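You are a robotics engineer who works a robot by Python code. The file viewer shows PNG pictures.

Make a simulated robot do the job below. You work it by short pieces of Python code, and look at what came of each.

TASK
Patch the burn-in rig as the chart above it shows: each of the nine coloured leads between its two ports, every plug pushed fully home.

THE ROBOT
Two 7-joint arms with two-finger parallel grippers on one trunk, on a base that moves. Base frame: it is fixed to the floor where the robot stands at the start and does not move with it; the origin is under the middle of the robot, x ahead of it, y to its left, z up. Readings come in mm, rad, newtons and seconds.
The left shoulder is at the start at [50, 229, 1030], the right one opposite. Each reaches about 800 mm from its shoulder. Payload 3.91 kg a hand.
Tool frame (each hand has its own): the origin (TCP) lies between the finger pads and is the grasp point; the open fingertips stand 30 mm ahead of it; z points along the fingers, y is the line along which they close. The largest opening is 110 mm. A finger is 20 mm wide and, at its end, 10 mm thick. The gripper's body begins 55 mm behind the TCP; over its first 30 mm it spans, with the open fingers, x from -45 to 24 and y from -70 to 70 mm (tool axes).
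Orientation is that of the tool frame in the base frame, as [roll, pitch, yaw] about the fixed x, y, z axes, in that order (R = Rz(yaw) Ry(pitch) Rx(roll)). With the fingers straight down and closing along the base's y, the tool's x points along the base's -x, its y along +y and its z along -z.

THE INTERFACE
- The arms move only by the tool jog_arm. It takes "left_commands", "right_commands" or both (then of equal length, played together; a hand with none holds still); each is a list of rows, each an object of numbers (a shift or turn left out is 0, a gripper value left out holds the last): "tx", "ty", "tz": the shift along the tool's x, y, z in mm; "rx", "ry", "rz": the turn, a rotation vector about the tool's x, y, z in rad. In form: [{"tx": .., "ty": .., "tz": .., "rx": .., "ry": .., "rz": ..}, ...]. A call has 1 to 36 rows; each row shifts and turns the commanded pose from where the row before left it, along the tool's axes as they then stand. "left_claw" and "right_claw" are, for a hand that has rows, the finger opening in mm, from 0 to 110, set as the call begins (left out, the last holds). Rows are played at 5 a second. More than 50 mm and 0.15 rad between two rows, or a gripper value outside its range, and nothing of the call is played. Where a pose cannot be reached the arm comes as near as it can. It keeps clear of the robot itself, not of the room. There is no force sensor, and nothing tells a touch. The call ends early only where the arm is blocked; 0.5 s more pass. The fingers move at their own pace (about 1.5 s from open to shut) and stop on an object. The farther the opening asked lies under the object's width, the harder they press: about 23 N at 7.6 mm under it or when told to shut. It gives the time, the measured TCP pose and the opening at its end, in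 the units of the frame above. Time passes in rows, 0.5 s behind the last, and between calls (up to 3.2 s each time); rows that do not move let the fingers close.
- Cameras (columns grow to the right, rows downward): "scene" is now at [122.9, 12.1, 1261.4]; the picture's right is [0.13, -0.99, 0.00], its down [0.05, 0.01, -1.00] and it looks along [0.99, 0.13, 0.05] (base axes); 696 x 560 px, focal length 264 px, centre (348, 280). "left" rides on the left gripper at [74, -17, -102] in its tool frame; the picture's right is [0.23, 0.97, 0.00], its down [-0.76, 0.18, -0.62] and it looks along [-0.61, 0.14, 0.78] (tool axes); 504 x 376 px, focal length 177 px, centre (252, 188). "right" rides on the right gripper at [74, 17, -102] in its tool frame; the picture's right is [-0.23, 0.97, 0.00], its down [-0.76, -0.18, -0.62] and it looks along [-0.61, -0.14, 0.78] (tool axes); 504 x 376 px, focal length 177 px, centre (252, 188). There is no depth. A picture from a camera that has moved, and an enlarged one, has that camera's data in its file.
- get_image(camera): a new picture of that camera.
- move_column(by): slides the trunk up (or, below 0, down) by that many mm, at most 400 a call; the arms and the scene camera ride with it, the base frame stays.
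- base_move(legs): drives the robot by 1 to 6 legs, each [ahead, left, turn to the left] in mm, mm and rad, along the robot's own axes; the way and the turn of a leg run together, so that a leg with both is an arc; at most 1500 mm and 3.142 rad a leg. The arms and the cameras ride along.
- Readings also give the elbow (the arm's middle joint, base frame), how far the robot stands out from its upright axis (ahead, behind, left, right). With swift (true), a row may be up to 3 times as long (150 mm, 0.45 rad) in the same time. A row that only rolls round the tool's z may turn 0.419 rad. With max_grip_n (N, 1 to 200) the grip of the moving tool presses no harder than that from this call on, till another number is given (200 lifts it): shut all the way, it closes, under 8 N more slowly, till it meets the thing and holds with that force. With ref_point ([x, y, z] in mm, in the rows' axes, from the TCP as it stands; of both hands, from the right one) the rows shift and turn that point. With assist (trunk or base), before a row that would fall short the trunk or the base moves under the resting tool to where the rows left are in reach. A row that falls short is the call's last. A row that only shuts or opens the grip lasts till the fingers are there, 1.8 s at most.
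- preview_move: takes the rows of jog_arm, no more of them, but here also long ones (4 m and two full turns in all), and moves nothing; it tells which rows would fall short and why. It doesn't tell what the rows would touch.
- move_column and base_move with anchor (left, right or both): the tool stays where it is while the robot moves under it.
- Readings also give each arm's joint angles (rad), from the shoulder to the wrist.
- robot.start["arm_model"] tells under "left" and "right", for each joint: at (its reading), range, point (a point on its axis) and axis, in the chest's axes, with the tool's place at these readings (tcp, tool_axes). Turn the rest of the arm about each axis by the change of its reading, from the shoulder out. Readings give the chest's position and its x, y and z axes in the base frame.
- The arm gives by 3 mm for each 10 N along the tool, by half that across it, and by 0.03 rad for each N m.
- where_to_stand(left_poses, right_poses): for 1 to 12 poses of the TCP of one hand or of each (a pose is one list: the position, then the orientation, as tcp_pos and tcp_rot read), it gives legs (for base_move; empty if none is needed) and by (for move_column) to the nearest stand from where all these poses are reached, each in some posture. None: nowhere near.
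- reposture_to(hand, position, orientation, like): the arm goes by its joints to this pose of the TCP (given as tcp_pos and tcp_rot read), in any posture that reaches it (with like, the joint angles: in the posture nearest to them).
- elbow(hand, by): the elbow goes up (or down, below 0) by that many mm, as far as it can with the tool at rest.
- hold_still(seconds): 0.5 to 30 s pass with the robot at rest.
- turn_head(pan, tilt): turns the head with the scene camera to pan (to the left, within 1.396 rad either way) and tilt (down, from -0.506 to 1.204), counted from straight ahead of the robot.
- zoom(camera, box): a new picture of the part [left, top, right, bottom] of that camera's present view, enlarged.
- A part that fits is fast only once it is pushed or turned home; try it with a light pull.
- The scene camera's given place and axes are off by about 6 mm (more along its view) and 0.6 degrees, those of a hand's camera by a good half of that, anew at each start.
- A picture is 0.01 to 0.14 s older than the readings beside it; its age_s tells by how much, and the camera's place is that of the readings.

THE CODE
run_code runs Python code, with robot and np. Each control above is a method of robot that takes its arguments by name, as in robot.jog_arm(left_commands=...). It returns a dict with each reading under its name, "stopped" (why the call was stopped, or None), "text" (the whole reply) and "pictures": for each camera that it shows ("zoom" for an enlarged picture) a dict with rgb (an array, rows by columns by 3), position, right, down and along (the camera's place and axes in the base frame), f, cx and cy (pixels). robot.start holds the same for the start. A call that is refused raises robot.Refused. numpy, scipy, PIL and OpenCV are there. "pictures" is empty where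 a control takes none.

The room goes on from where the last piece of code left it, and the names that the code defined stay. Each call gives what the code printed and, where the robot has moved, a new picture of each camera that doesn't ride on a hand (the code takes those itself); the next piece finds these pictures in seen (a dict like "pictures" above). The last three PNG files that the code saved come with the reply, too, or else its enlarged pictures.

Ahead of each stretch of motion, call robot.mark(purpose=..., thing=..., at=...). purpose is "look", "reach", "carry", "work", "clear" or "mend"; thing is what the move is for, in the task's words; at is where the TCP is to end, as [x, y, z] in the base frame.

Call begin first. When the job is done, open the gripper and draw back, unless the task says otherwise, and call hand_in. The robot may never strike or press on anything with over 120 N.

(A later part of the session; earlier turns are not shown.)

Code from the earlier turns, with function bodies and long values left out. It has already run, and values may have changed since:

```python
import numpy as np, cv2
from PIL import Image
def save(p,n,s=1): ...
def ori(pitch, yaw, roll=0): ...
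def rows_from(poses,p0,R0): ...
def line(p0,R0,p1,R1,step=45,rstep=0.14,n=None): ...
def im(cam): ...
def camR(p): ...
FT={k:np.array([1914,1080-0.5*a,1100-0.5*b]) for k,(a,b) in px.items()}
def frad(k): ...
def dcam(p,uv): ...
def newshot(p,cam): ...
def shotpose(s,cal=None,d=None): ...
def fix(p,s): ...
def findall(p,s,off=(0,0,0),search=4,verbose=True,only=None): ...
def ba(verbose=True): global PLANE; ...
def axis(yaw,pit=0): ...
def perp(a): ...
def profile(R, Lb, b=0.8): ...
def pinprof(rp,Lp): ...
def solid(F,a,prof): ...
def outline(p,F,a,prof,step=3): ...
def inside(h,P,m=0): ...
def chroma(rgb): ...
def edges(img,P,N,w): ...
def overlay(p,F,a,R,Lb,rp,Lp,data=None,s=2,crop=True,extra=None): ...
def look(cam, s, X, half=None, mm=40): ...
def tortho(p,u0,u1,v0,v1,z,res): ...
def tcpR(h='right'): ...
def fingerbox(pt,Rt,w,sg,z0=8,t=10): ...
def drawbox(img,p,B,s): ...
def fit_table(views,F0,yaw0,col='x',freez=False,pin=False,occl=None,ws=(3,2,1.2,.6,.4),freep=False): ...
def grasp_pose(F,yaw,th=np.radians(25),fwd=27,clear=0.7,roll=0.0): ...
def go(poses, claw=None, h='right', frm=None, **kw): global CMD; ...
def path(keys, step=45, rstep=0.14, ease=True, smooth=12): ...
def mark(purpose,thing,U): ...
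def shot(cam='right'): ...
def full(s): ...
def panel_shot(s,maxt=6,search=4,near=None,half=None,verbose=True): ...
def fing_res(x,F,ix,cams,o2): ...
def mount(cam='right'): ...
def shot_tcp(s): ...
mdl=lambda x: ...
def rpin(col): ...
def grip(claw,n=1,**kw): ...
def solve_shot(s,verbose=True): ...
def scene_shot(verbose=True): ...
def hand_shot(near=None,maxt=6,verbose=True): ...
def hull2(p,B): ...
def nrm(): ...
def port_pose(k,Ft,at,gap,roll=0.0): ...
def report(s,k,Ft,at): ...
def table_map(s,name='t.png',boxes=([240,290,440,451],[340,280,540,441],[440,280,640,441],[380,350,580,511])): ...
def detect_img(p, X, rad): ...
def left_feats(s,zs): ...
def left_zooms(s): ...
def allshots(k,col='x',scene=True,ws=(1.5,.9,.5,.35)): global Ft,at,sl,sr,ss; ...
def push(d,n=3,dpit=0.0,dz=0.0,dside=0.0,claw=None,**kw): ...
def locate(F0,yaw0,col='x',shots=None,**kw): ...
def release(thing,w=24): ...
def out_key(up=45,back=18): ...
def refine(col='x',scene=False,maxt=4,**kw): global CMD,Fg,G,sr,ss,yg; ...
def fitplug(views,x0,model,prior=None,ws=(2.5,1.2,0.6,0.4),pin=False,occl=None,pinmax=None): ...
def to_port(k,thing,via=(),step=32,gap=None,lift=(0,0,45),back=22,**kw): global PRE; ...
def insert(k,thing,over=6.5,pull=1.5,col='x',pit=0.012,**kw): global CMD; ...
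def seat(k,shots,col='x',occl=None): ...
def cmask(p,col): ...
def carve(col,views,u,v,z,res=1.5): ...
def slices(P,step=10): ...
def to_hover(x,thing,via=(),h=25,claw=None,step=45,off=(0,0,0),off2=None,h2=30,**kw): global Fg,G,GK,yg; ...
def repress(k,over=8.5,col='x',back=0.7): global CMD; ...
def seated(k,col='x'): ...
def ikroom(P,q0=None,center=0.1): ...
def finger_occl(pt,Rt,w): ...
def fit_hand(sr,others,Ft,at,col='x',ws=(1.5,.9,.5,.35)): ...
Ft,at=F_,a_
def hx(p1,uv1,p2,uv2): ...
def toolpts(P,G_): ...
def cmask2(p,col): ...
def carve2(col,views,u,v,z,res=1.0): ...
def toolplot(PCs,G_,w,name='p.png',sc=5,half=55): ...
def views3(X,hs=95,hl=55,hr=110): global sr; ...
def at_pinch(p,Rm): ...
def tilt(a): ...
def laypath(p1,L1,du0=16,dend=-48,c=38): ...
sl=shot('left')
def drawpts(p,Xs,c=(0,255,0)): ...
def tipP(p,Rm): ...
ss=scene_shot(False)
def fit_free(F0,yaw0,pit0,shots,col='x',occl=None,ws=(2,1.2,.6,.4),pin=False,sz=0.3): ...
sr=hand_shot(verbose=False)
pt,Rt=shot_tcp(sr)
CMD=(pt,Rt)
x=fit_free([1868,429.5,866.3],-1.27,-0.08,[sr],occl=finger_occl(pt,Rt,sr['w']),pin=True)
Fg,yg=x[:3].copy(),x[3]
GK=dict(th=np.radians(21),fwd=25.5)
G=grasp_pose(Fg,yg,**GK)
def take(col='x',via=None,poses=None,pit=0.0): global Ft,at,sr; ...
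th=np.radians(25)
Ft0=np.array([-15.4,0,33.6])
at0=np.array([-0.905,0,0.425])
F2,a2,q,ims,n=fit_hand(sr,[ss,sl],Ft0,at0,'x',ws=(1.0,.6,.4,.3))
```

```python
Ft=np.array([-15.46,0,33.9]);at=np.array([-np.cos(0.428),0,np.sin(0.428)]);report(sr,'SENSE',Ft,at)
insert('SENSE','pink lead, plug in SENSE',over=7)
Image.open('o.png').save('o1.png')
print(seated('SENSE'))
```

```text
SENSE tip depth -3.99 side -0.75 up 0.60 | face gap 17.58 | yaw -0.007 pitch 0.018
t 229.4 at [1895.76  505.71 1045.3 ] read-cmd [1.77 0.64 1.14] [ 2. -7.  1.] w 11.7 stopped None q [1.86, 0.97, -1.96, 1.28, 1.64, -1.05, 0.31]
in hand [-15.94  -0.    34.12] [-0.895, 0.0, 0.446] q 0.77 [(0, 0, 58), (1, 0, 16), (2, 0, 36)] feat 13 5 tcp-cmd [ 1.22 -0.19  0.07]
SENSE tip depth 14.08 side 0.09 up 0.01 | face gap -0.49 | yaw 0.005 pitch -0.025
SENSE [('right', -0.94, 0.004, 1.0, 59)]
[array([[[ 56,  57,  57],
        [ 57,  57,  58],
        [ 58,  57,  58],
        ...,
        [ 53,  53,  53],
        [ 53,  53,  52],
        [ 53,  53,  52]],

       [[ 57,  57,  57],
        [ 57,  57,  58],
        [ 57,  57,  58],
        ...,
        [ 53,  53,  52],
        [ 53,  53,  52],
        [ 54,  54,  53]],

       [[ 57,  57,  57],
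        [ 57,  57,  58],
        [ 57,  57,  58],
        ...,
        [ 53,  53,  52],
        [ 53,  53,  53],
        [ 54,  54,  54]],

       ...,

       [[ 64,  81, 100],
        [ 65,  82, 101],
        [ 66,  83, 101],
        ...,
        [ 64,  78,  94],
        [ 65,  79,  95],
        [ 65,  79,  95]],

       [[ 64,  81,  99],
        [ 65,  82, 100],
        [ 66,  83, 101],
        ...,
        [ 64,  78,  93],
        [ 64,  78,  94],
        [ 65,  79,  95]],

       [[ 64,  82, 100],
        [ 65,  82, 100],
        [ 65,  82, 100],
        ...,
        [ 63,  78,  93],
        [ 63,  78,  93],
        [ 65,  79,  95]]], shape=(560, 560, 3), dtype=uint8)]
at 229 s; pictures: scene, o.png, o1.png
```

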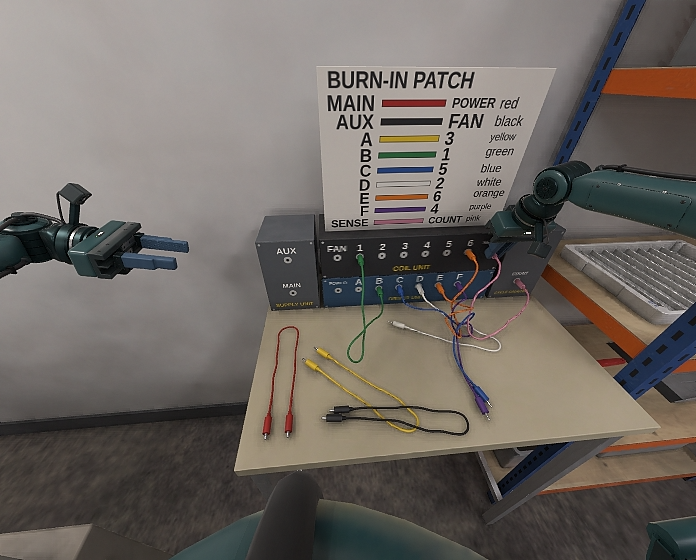

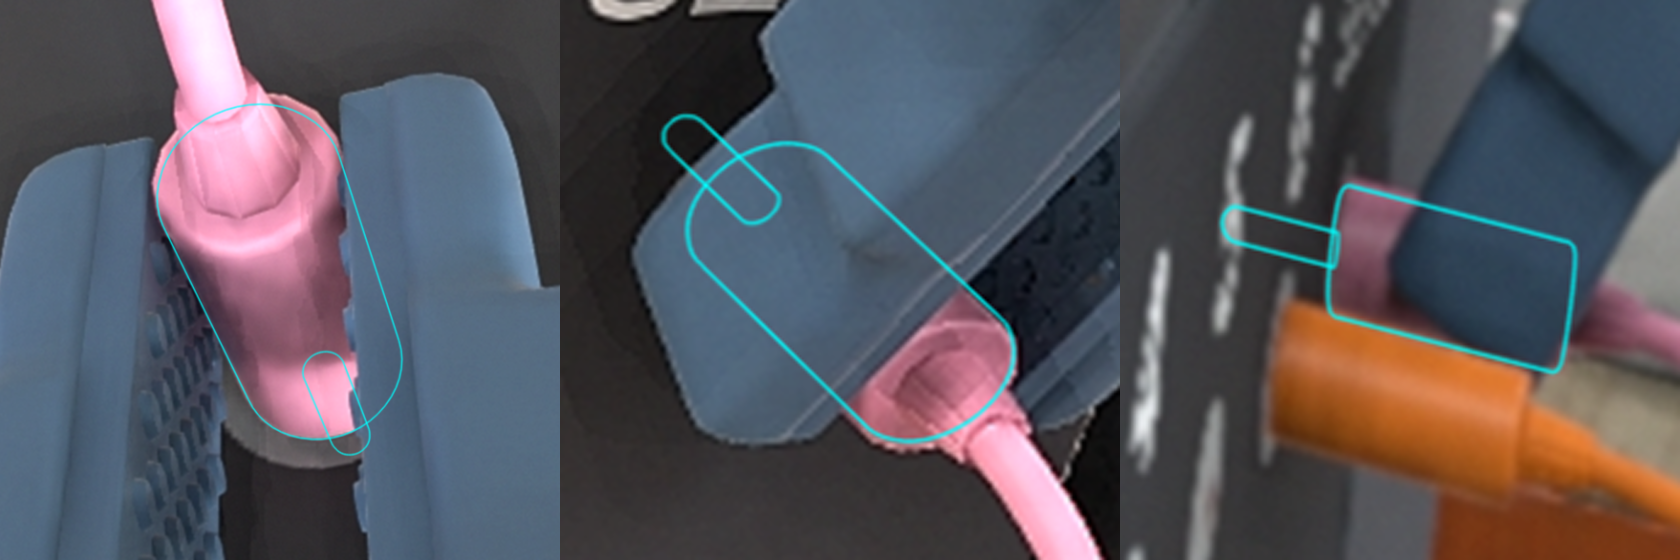

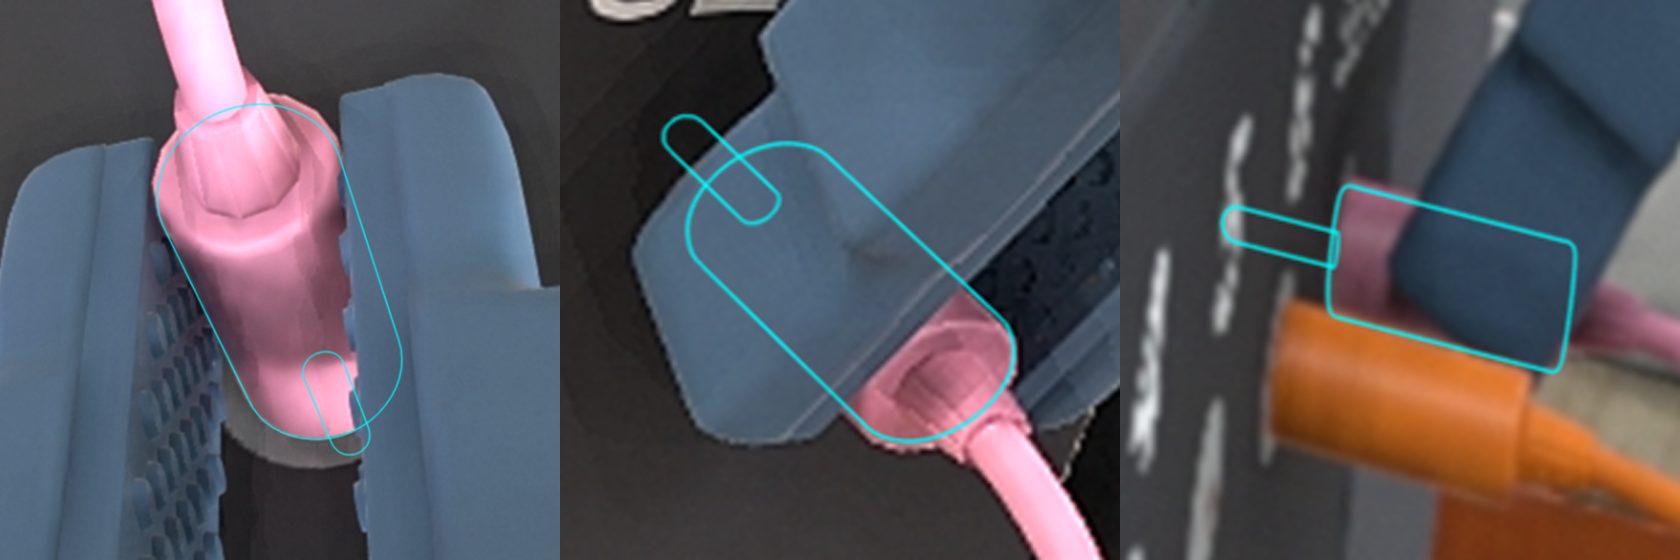

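```python
O=table_map(ss)
save(look('scene',ss,np.array([1690,610,870.]),half=62),'a.png',1.8);save(look('left',sl,np.array([1730,615,890.]),half=42),'b.png',2.2)
```

```text
at 229 s; pictures: t.png, a.png, b.png
```

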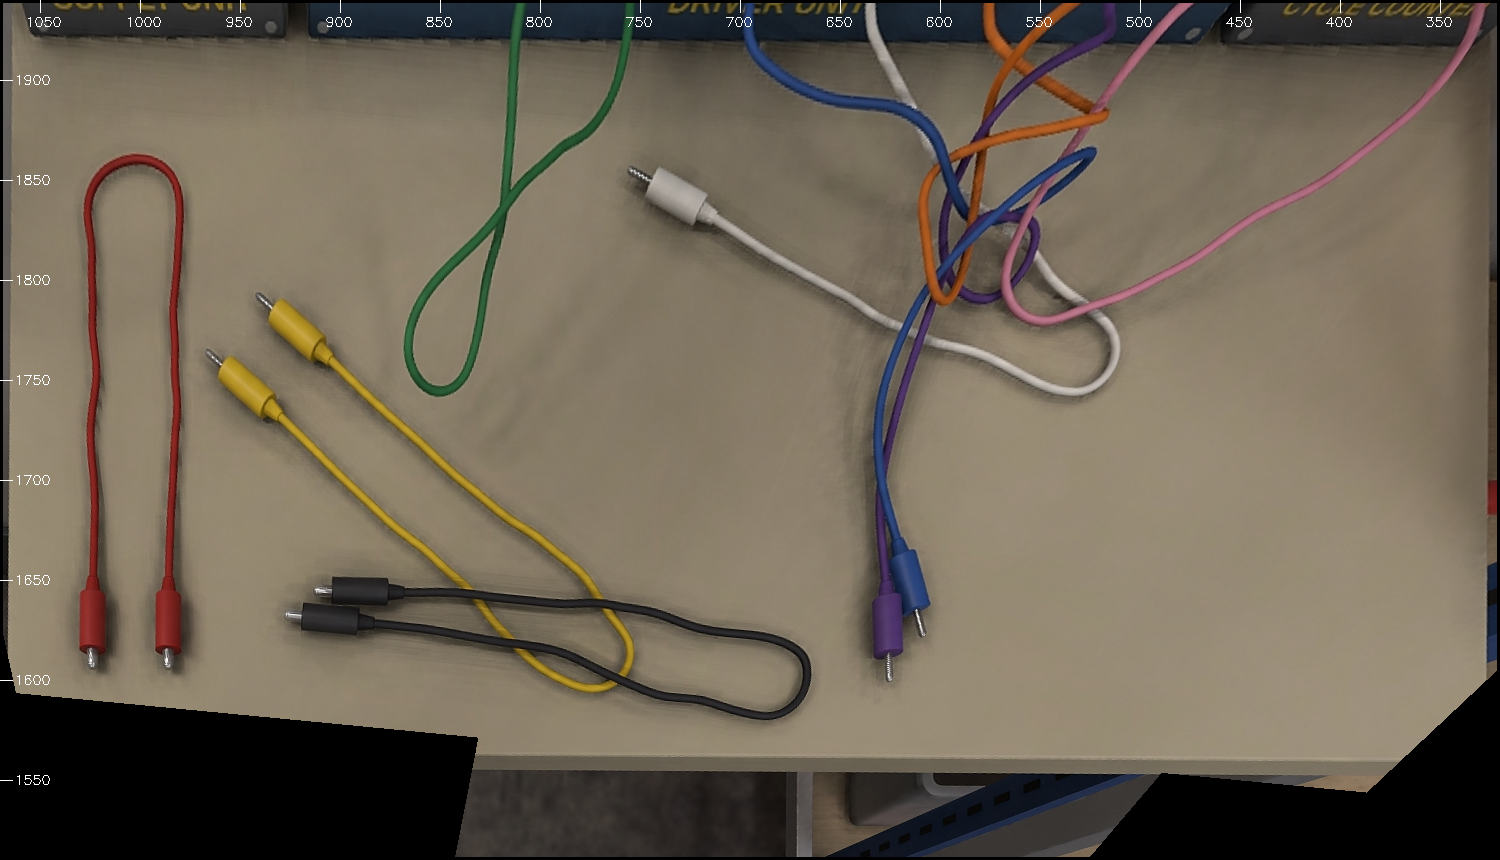

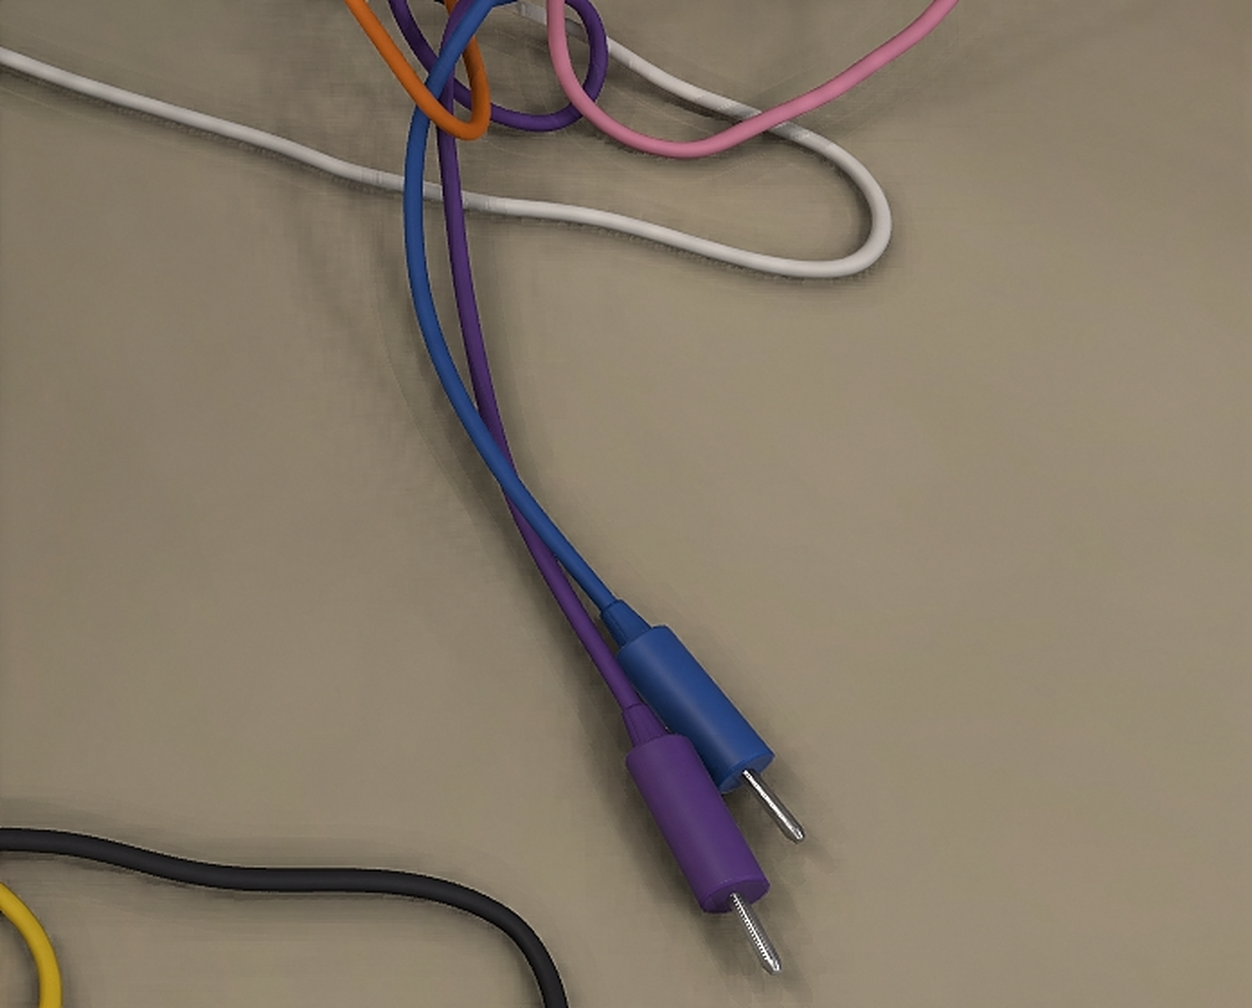

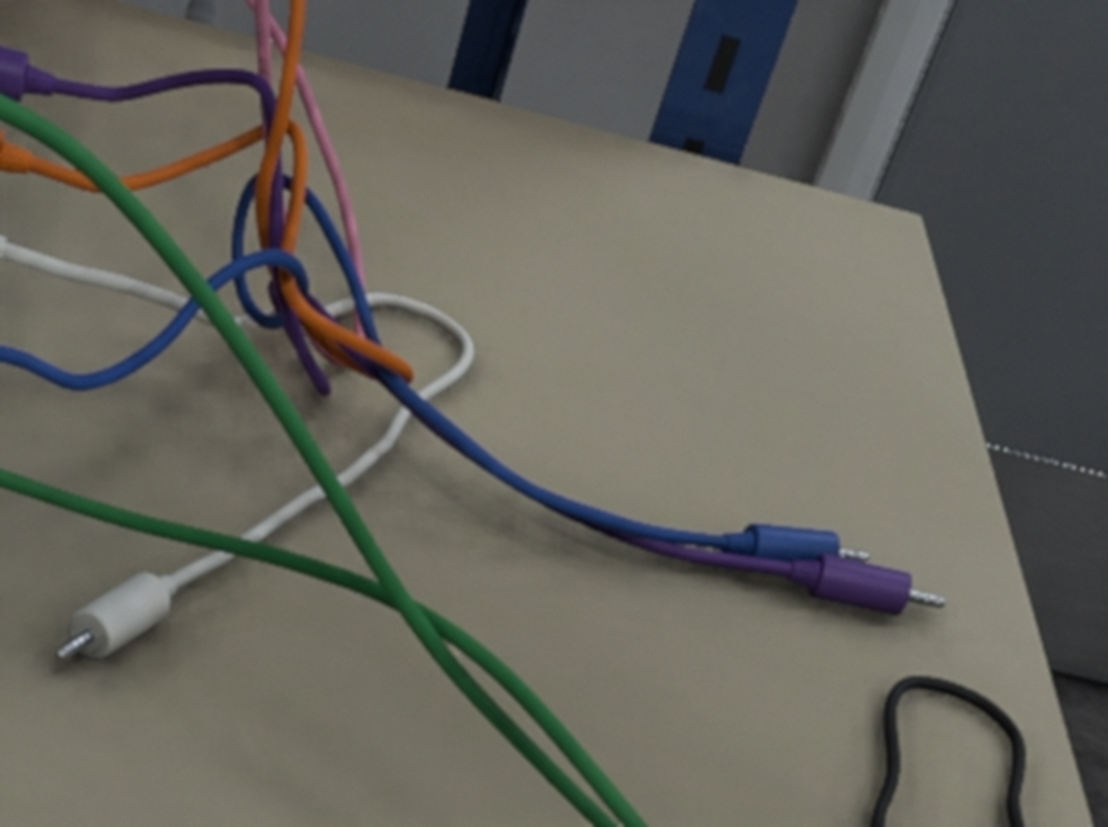

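```python
xb=locate([1636,611.5],-2.95,'x',shots=[ss],pin=True);Image.open('o.png').save('o1.png')
x=locate([1612.5,626],np.pi,'x',shots=[ss,sl],pin=True);x[3]=x[3]%(2*np.pi)
Gp=grasp_pose(x[:3],x[3]);print(ikroom(Gp,np.array([1.2,1.2,-1.3,1.4,2,-1.3,-2.5])))
via=[out_key(30,25),(np.array([1790,530,1060.]),ori(th,0.8)),(np.array([1710,570,1030.]),ori(th,1.7)),(np.array([1650,605,985.]),ori(th,2.6))]
ps=path([CMD]+via+[(Gp[0]+[-18,0,40],Gp[1]),(Gp[0]+[-18,0,16],Gp[1])]);print(len(ps))
q=None
for P in ps[::3]+ps[-1:]:
    q,e,m,el,wr=ikroom(P,q);print(P[0].round(),q.round(2),e,m,el,wr)
print(robot.preview_move(right_commands=rows_from(ps,*CMD))['text'])
```

```text
plug [1634.775, 613.136, 866.35, -2.943, -0.0] q 0.54
plug [1612.917, 626.207, 866.403, 3.16, -0.004] q 0.62
(array([ 1.28,  1.03, -1.62,  1.79,  1.65, -1.63, -2.39]), 0.0, 0.38, array([1504.,  435., 1145.]), array([1720.,  628., 1064.]))
25
[1880.  505. 1061.] [ 1.75  1.03 -1.73  1.34  1.52 -1.18  0.34] 0.0 0.82 [1509.  435. 1226.] [1801.  506. 1234.]
[1832.  517. 1068.] [ 1.67  1.19 -1.57  1.51  1.62 -1.23 -0.05] 0.0 0.77 [1469.  410. 1211.] [1758.  488. 1240.]
[1791.  530. 1060.] [ 1.58  1.28 -1.47  1.59  1.78 -1.29 -0.49] 0.0 0.72 [1445.  400. 1200.] [1735.  473. 1232.]
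[1754.  548. 1046.] [ 1.5   1.31 -1.41  1.63  1.89 -1.38 -0.9 ] 0.0 0.63 [1436.  396. 1193.] [1725.  473. 1219.]
[1717.  567. 1033.] [ 1.44  1.31 -1.4   1.68  1.96 -1.49 -1.26] 0.0 0.52 [1435.  396. 1188.] [1721.  486. 1205.]
[1687.  583. 1013.] [ 1.42  1.27 -1.42  1.72  1.96 -1.59 -1.59] 0.0 0.42 [1444.  400. 1184.] [1724.  512. 1185.]
[1659.  600.  992.] [ 1.42  1.23 -1.5   1.79  1.92 -1.66 -1.89] 0.0 0.35 [1458.  406. 1181.] [1722.  549. 1164.]
[1636.  616.  959.] [ 1.42  1.16 -1.6   1.86  1.83 -1.68 -2.17] 0.0 0.33 [1477.  415. 1176.] [1714.  595. 1131.]
[1622.  627.  908.] [ 1.36  1.08 -1.69  1.89  1.69 -1.62 -2.36] 0.0 0.39 [1494.  426. 1161.] [1702.  628. 1080.]
[1622.  627.  908.] [ 1.37  1.08 -1.7   1.89  1.69 -1.61 -2.36] 0.0 0.39 [1495.  426. 1162.] [1702.  628. 1080.]
every row is in reach
at 229 s; pictures: scene, o1.png, o.png
```

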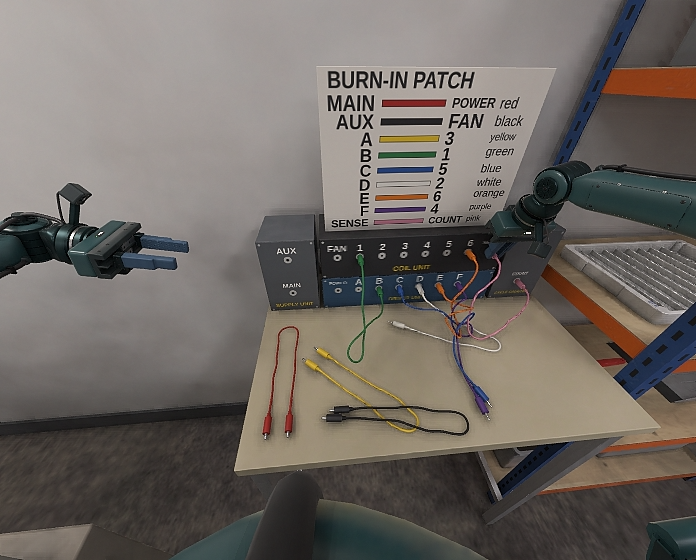

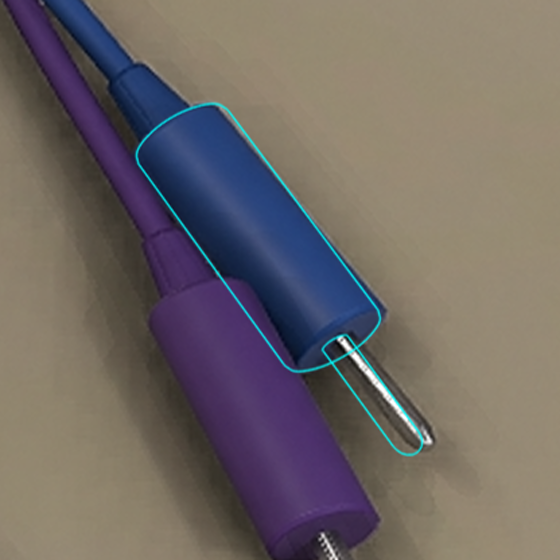

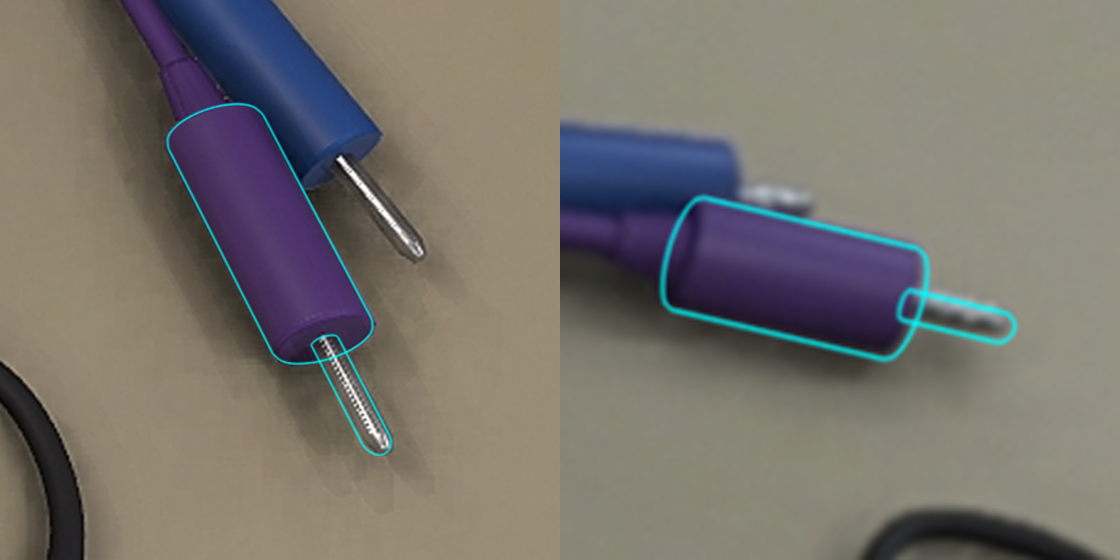

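```python
release('pink lead, plug in SENSE',24)
to_hover(x,'purple lead, loose plug',via=via,h=16,h2=26,off=(-18,0,0),fwd=26,claw=17.5)
x=refine('x');x[3]=x[3]%(2*np.pi)
ss=scene_shot(False);_=seat('SENSE',[ss,sl],'x')
save(look('right',sr,Fg+[20,0,0],half=80),'c.png',2)
```

```text
t 230.0 w 23.8 at [1893.01  504.73 1044.2 ] None
t 235.6 at [1619.22  626.6   907.4 ] read-cmd [-1.69 -0.08 -0.77] [0. 4. 2.] w 17.8 stopped None q [1.6, 1.05, -2.0, 1.89, 1.78, -1.49, -2.37]
tcp-cmd [-3.42 -0.12 -0.72] feat 0
plug [1611.701, 625.328, 866.35, 3.182, -0.001] q 1.0
SENSE [('scene', -0.66, -0.003, 0.93, 100), ('left', -1.15, -0.018, 0.41, 78)]
at 236 s; pictures: scene, o.png, c.png
```

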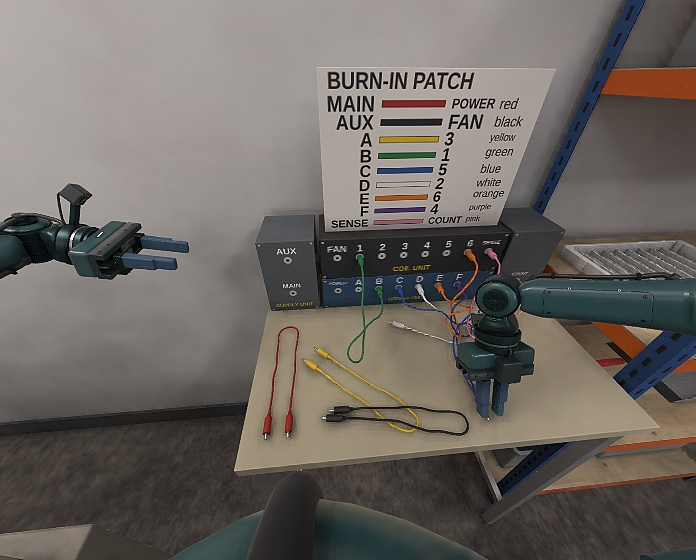

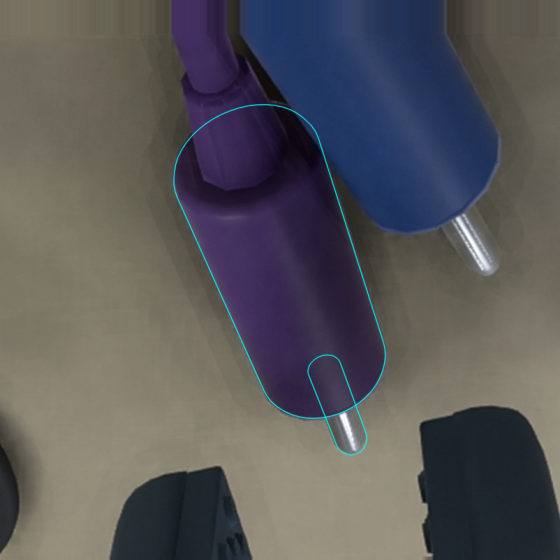

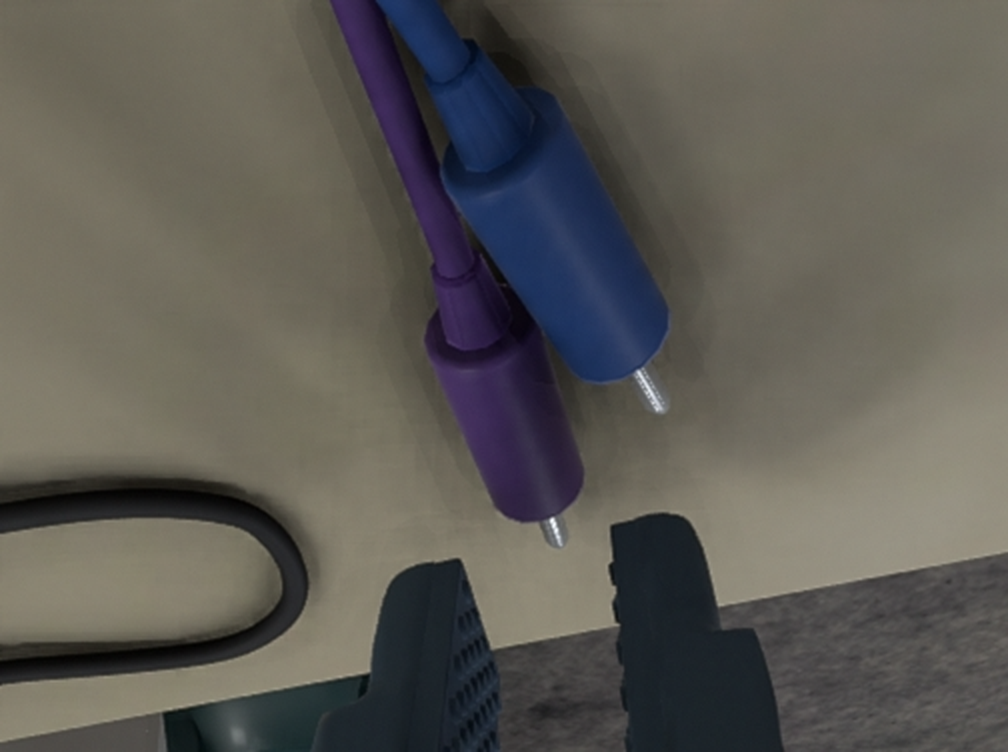

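```python
a_=axis(yg)
take('x',poses=[(G[0]+a_*d+[0,0,h],G[1]) for d,h in((18,7),(16,1.5),(10,0.8),(4,0.4),(0,0))])
save(look('right',sr,Fg+[20,0,0],half=90),'c.png',2)
```

```text
t 236.8 at [1640.03  627.05  891.8 ] read-cmd [ 2.35  0.67 -0.32] [ 2. -2.  3.] w 17.8 stopped None q [1.56, 0.99, -1.98, 1.79, 1.77, -1.48, -2.43]
t 237.5 w 11.9 at [1640.5   625.98  892.8 ] None
tcp-G [ 2.86 -0.7   0.78] expected [-14.97   0.    36.22] in hand [-13.12   0.    36.38] [-0.869, 0.0, 0.494] q 1.0 [(0, 0, 53)]
at 238 s; pictures: scene, o2.png, c.png
```

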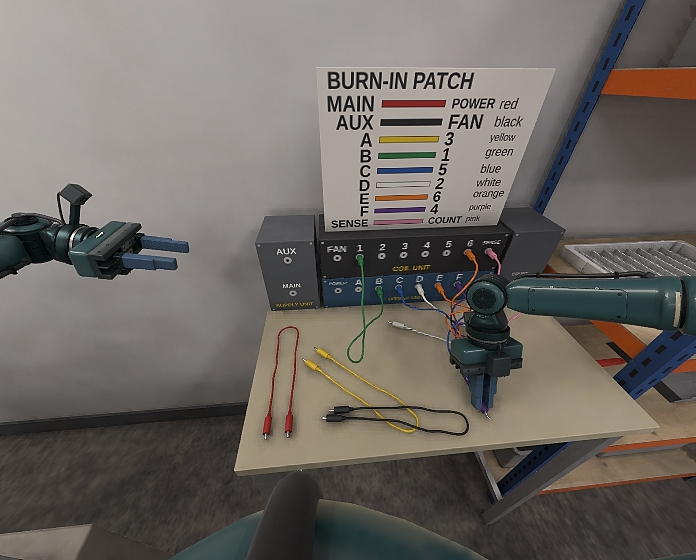

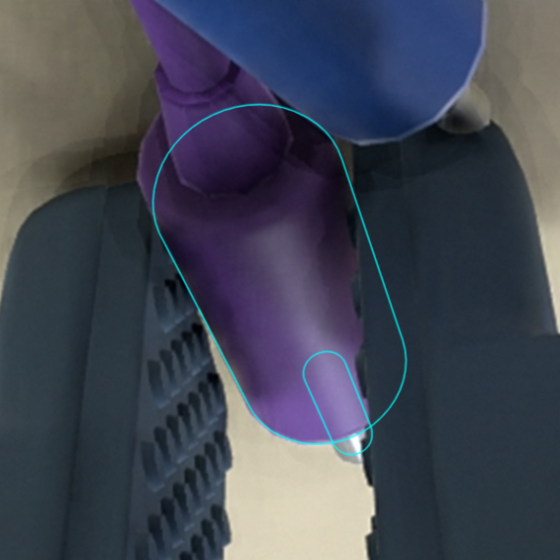

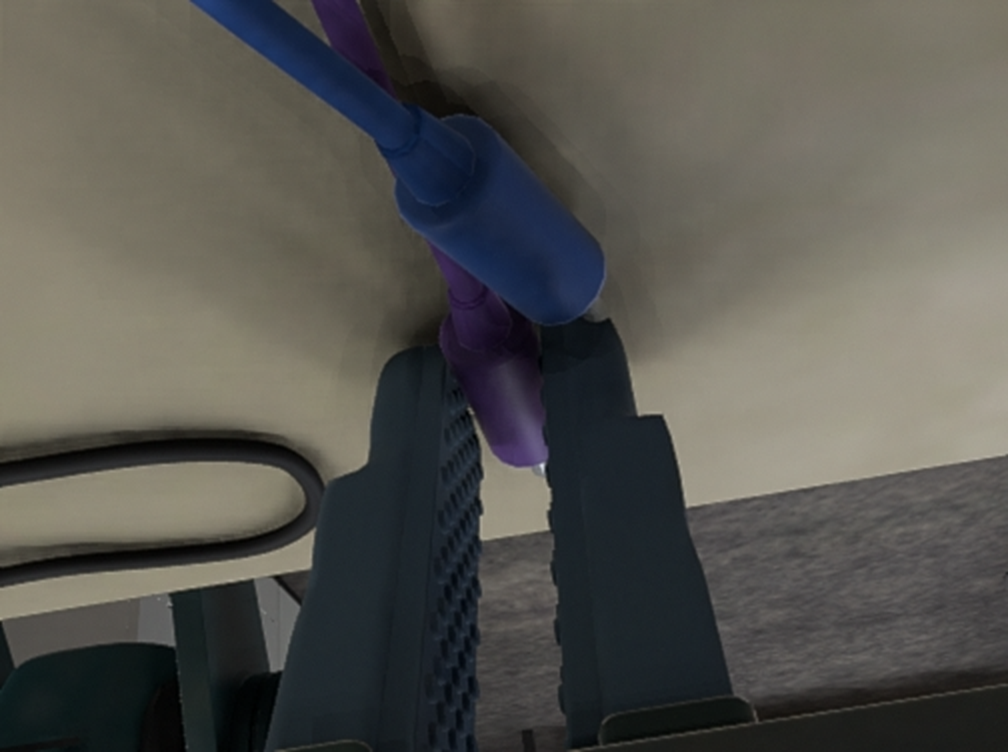

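```python
mark('carry','purple lead, plug to 4',port_pose('n4',Ft,at,0)[0])
keys=[CMD,(CMD[0]+[-5,12,4],CMD[1]),(np.array([1640,665,901.]),ori(th,3.05)),(np.array([1662,712,904.]),ori(th,2.75))]
go(path(keys,step=13,smooth=6))
sr=shot('right')
save(look('scene',ss,np.array([1700,630,870.]),half=80),'a.png',1.6);save(look('left',sl,np.array([1720,630,890.]),half=50),'b.png',2);save(im('right'),'c.png',1.6)
```

```text
t 239.8 at [1665.07  711.96  905.  ] read-cmd [ 3.07 -0.04  1.  ] [ 7. -3.  2.] w 11.9 stopped None q [1.55, 0.85, -1.92, 1.76, 1.92, -1.34, -1.96]
at 240 s; pictures: scene, a.png, b.png, c.png
```

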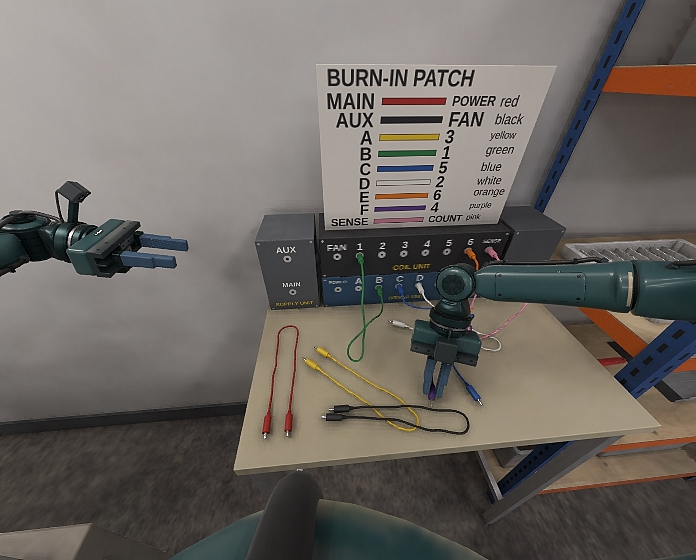

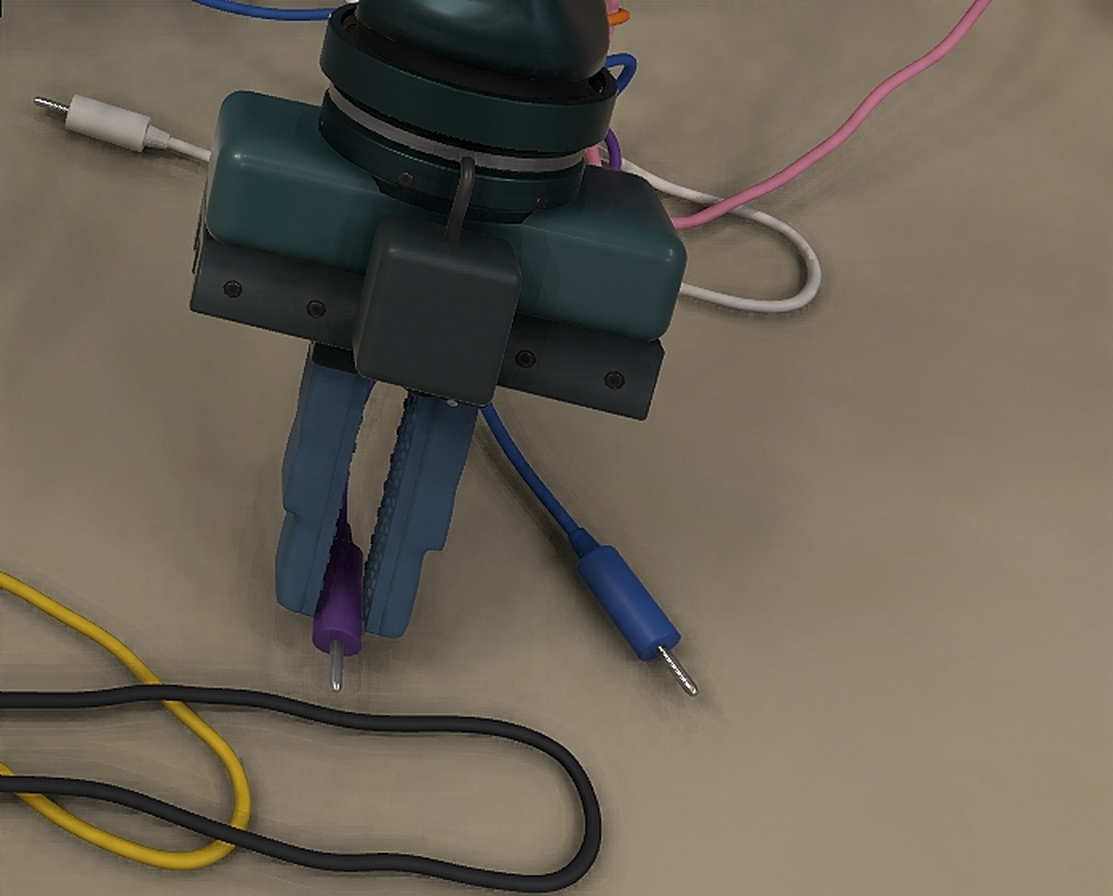

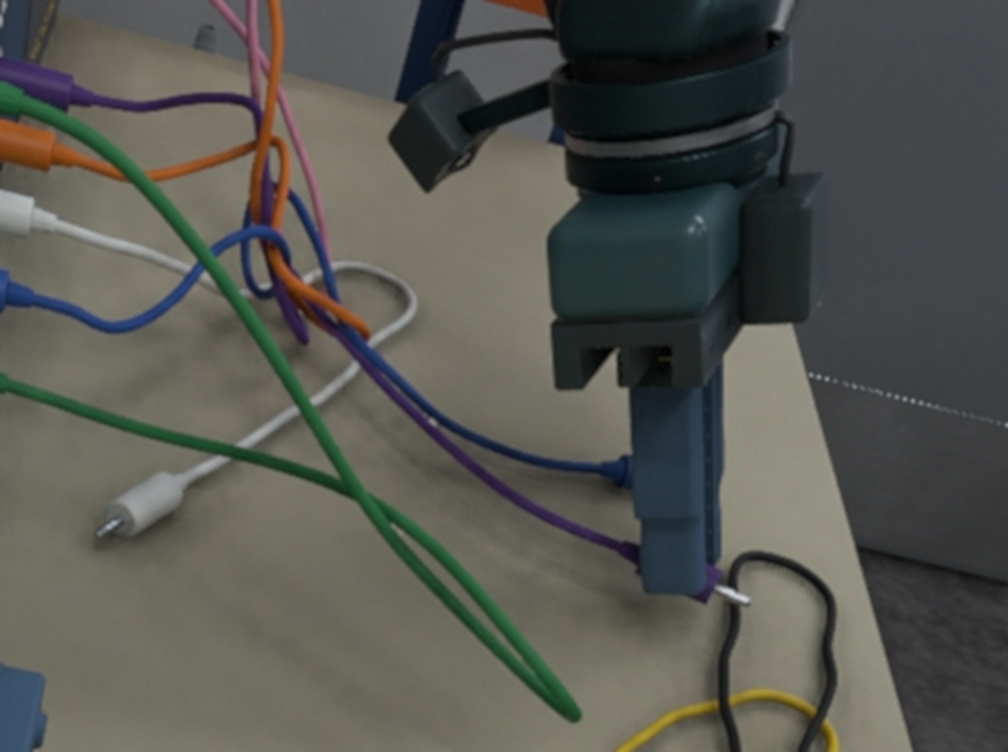

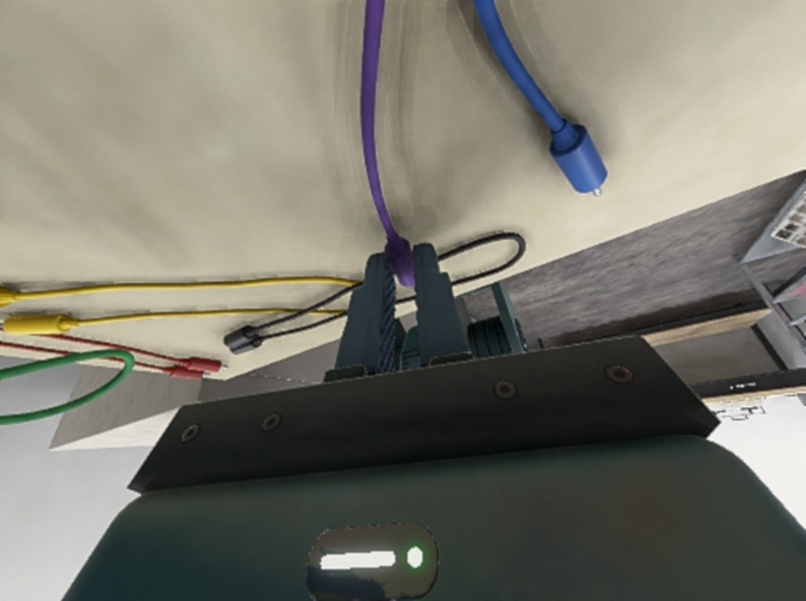

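```python
to_port('n4','purple lead, plug to 4',via=[(np.array([1700,732,945.]),ori(th,2.0)),(np.array([1755,725,998.]),ori(th,1.15)),(np.array([1812,688,1036.]),ori(th,0.35))],lift=None,step=26,back=20)
allshots('n4')
save(look('left',sl,FT['n4']+[-90,0,-60],half=70),'b.png',2)
```

```text
t 244.6 at [1879.33  665.68 1047.5 ] read-cmd [2.61 1.05 2.63] [-1. -4.  1.] w 11.9 stopped None q [1.92, 0.8, -2.02, 1.62, 1.39, -1.01, 0.91]
in hand [-11.21  -0.01  34.86] [-0.893, 0.0, 0.451] q 0.77 [(0, 0, 61), (1, 0, 31), (2, 0, 42), (2, 1, 32)] feat 20 5 tcp-cmd [2.32 0.99 1.33]
n4 tip depth -4.98 side 1.04 up 2.61 | face gap 18.56 | yaw 0.002 pitch 0.055
at 245 s; pictures: scene, o.png, b.png
```

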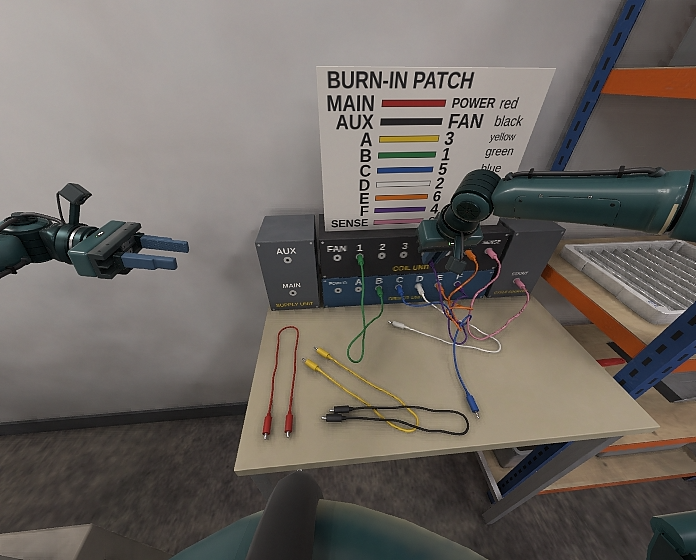

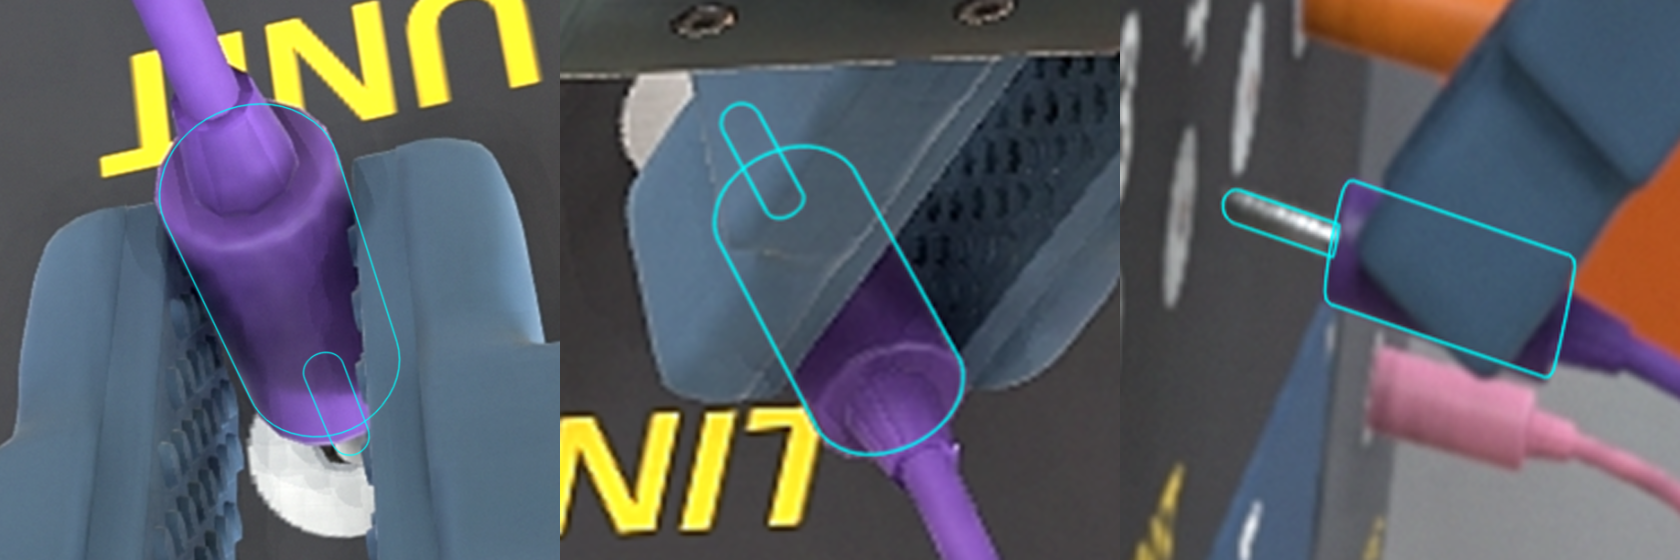

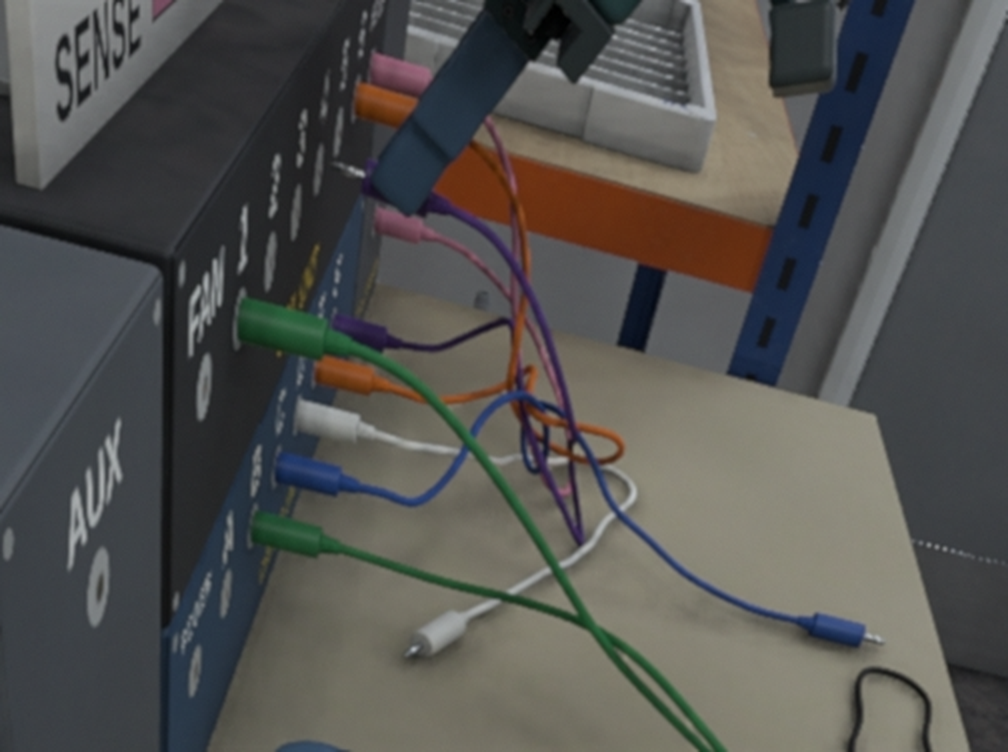

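```python
insert('n4','purple lead, plug in 4',over=7)
Image.open('o.png').save('o1.png')
_=seated('n4')
```

```text
t 246.7 at [1897.47  664.05 1045.4 ] read-cmd [-0.01 -0.44 -0.4 ] [-1.  2. -2.] w 11.9 stopped None q [1.9, 0.73, -2.01, 1.47, 1.5, -1.03, 0.8]
in hand [-10.51  -0.05  35.75] [-0.88, 0.004, 0.475] q 0.86 [(0, 0, 57), (1, 0, 35), (2, 0, 42)] feat 16 5 tcp-cmd [ 1.43 -0.26 -0.73]
n4 tip depth 13.27 side -0.24 up -2.24 | face gap 0.32 | yaw 0.003 pitch -0.029
n4 [('right', 1.71, 0.008, 1.0, 65)]
at 247 s; pictures: scene, o.png, o1.png
```

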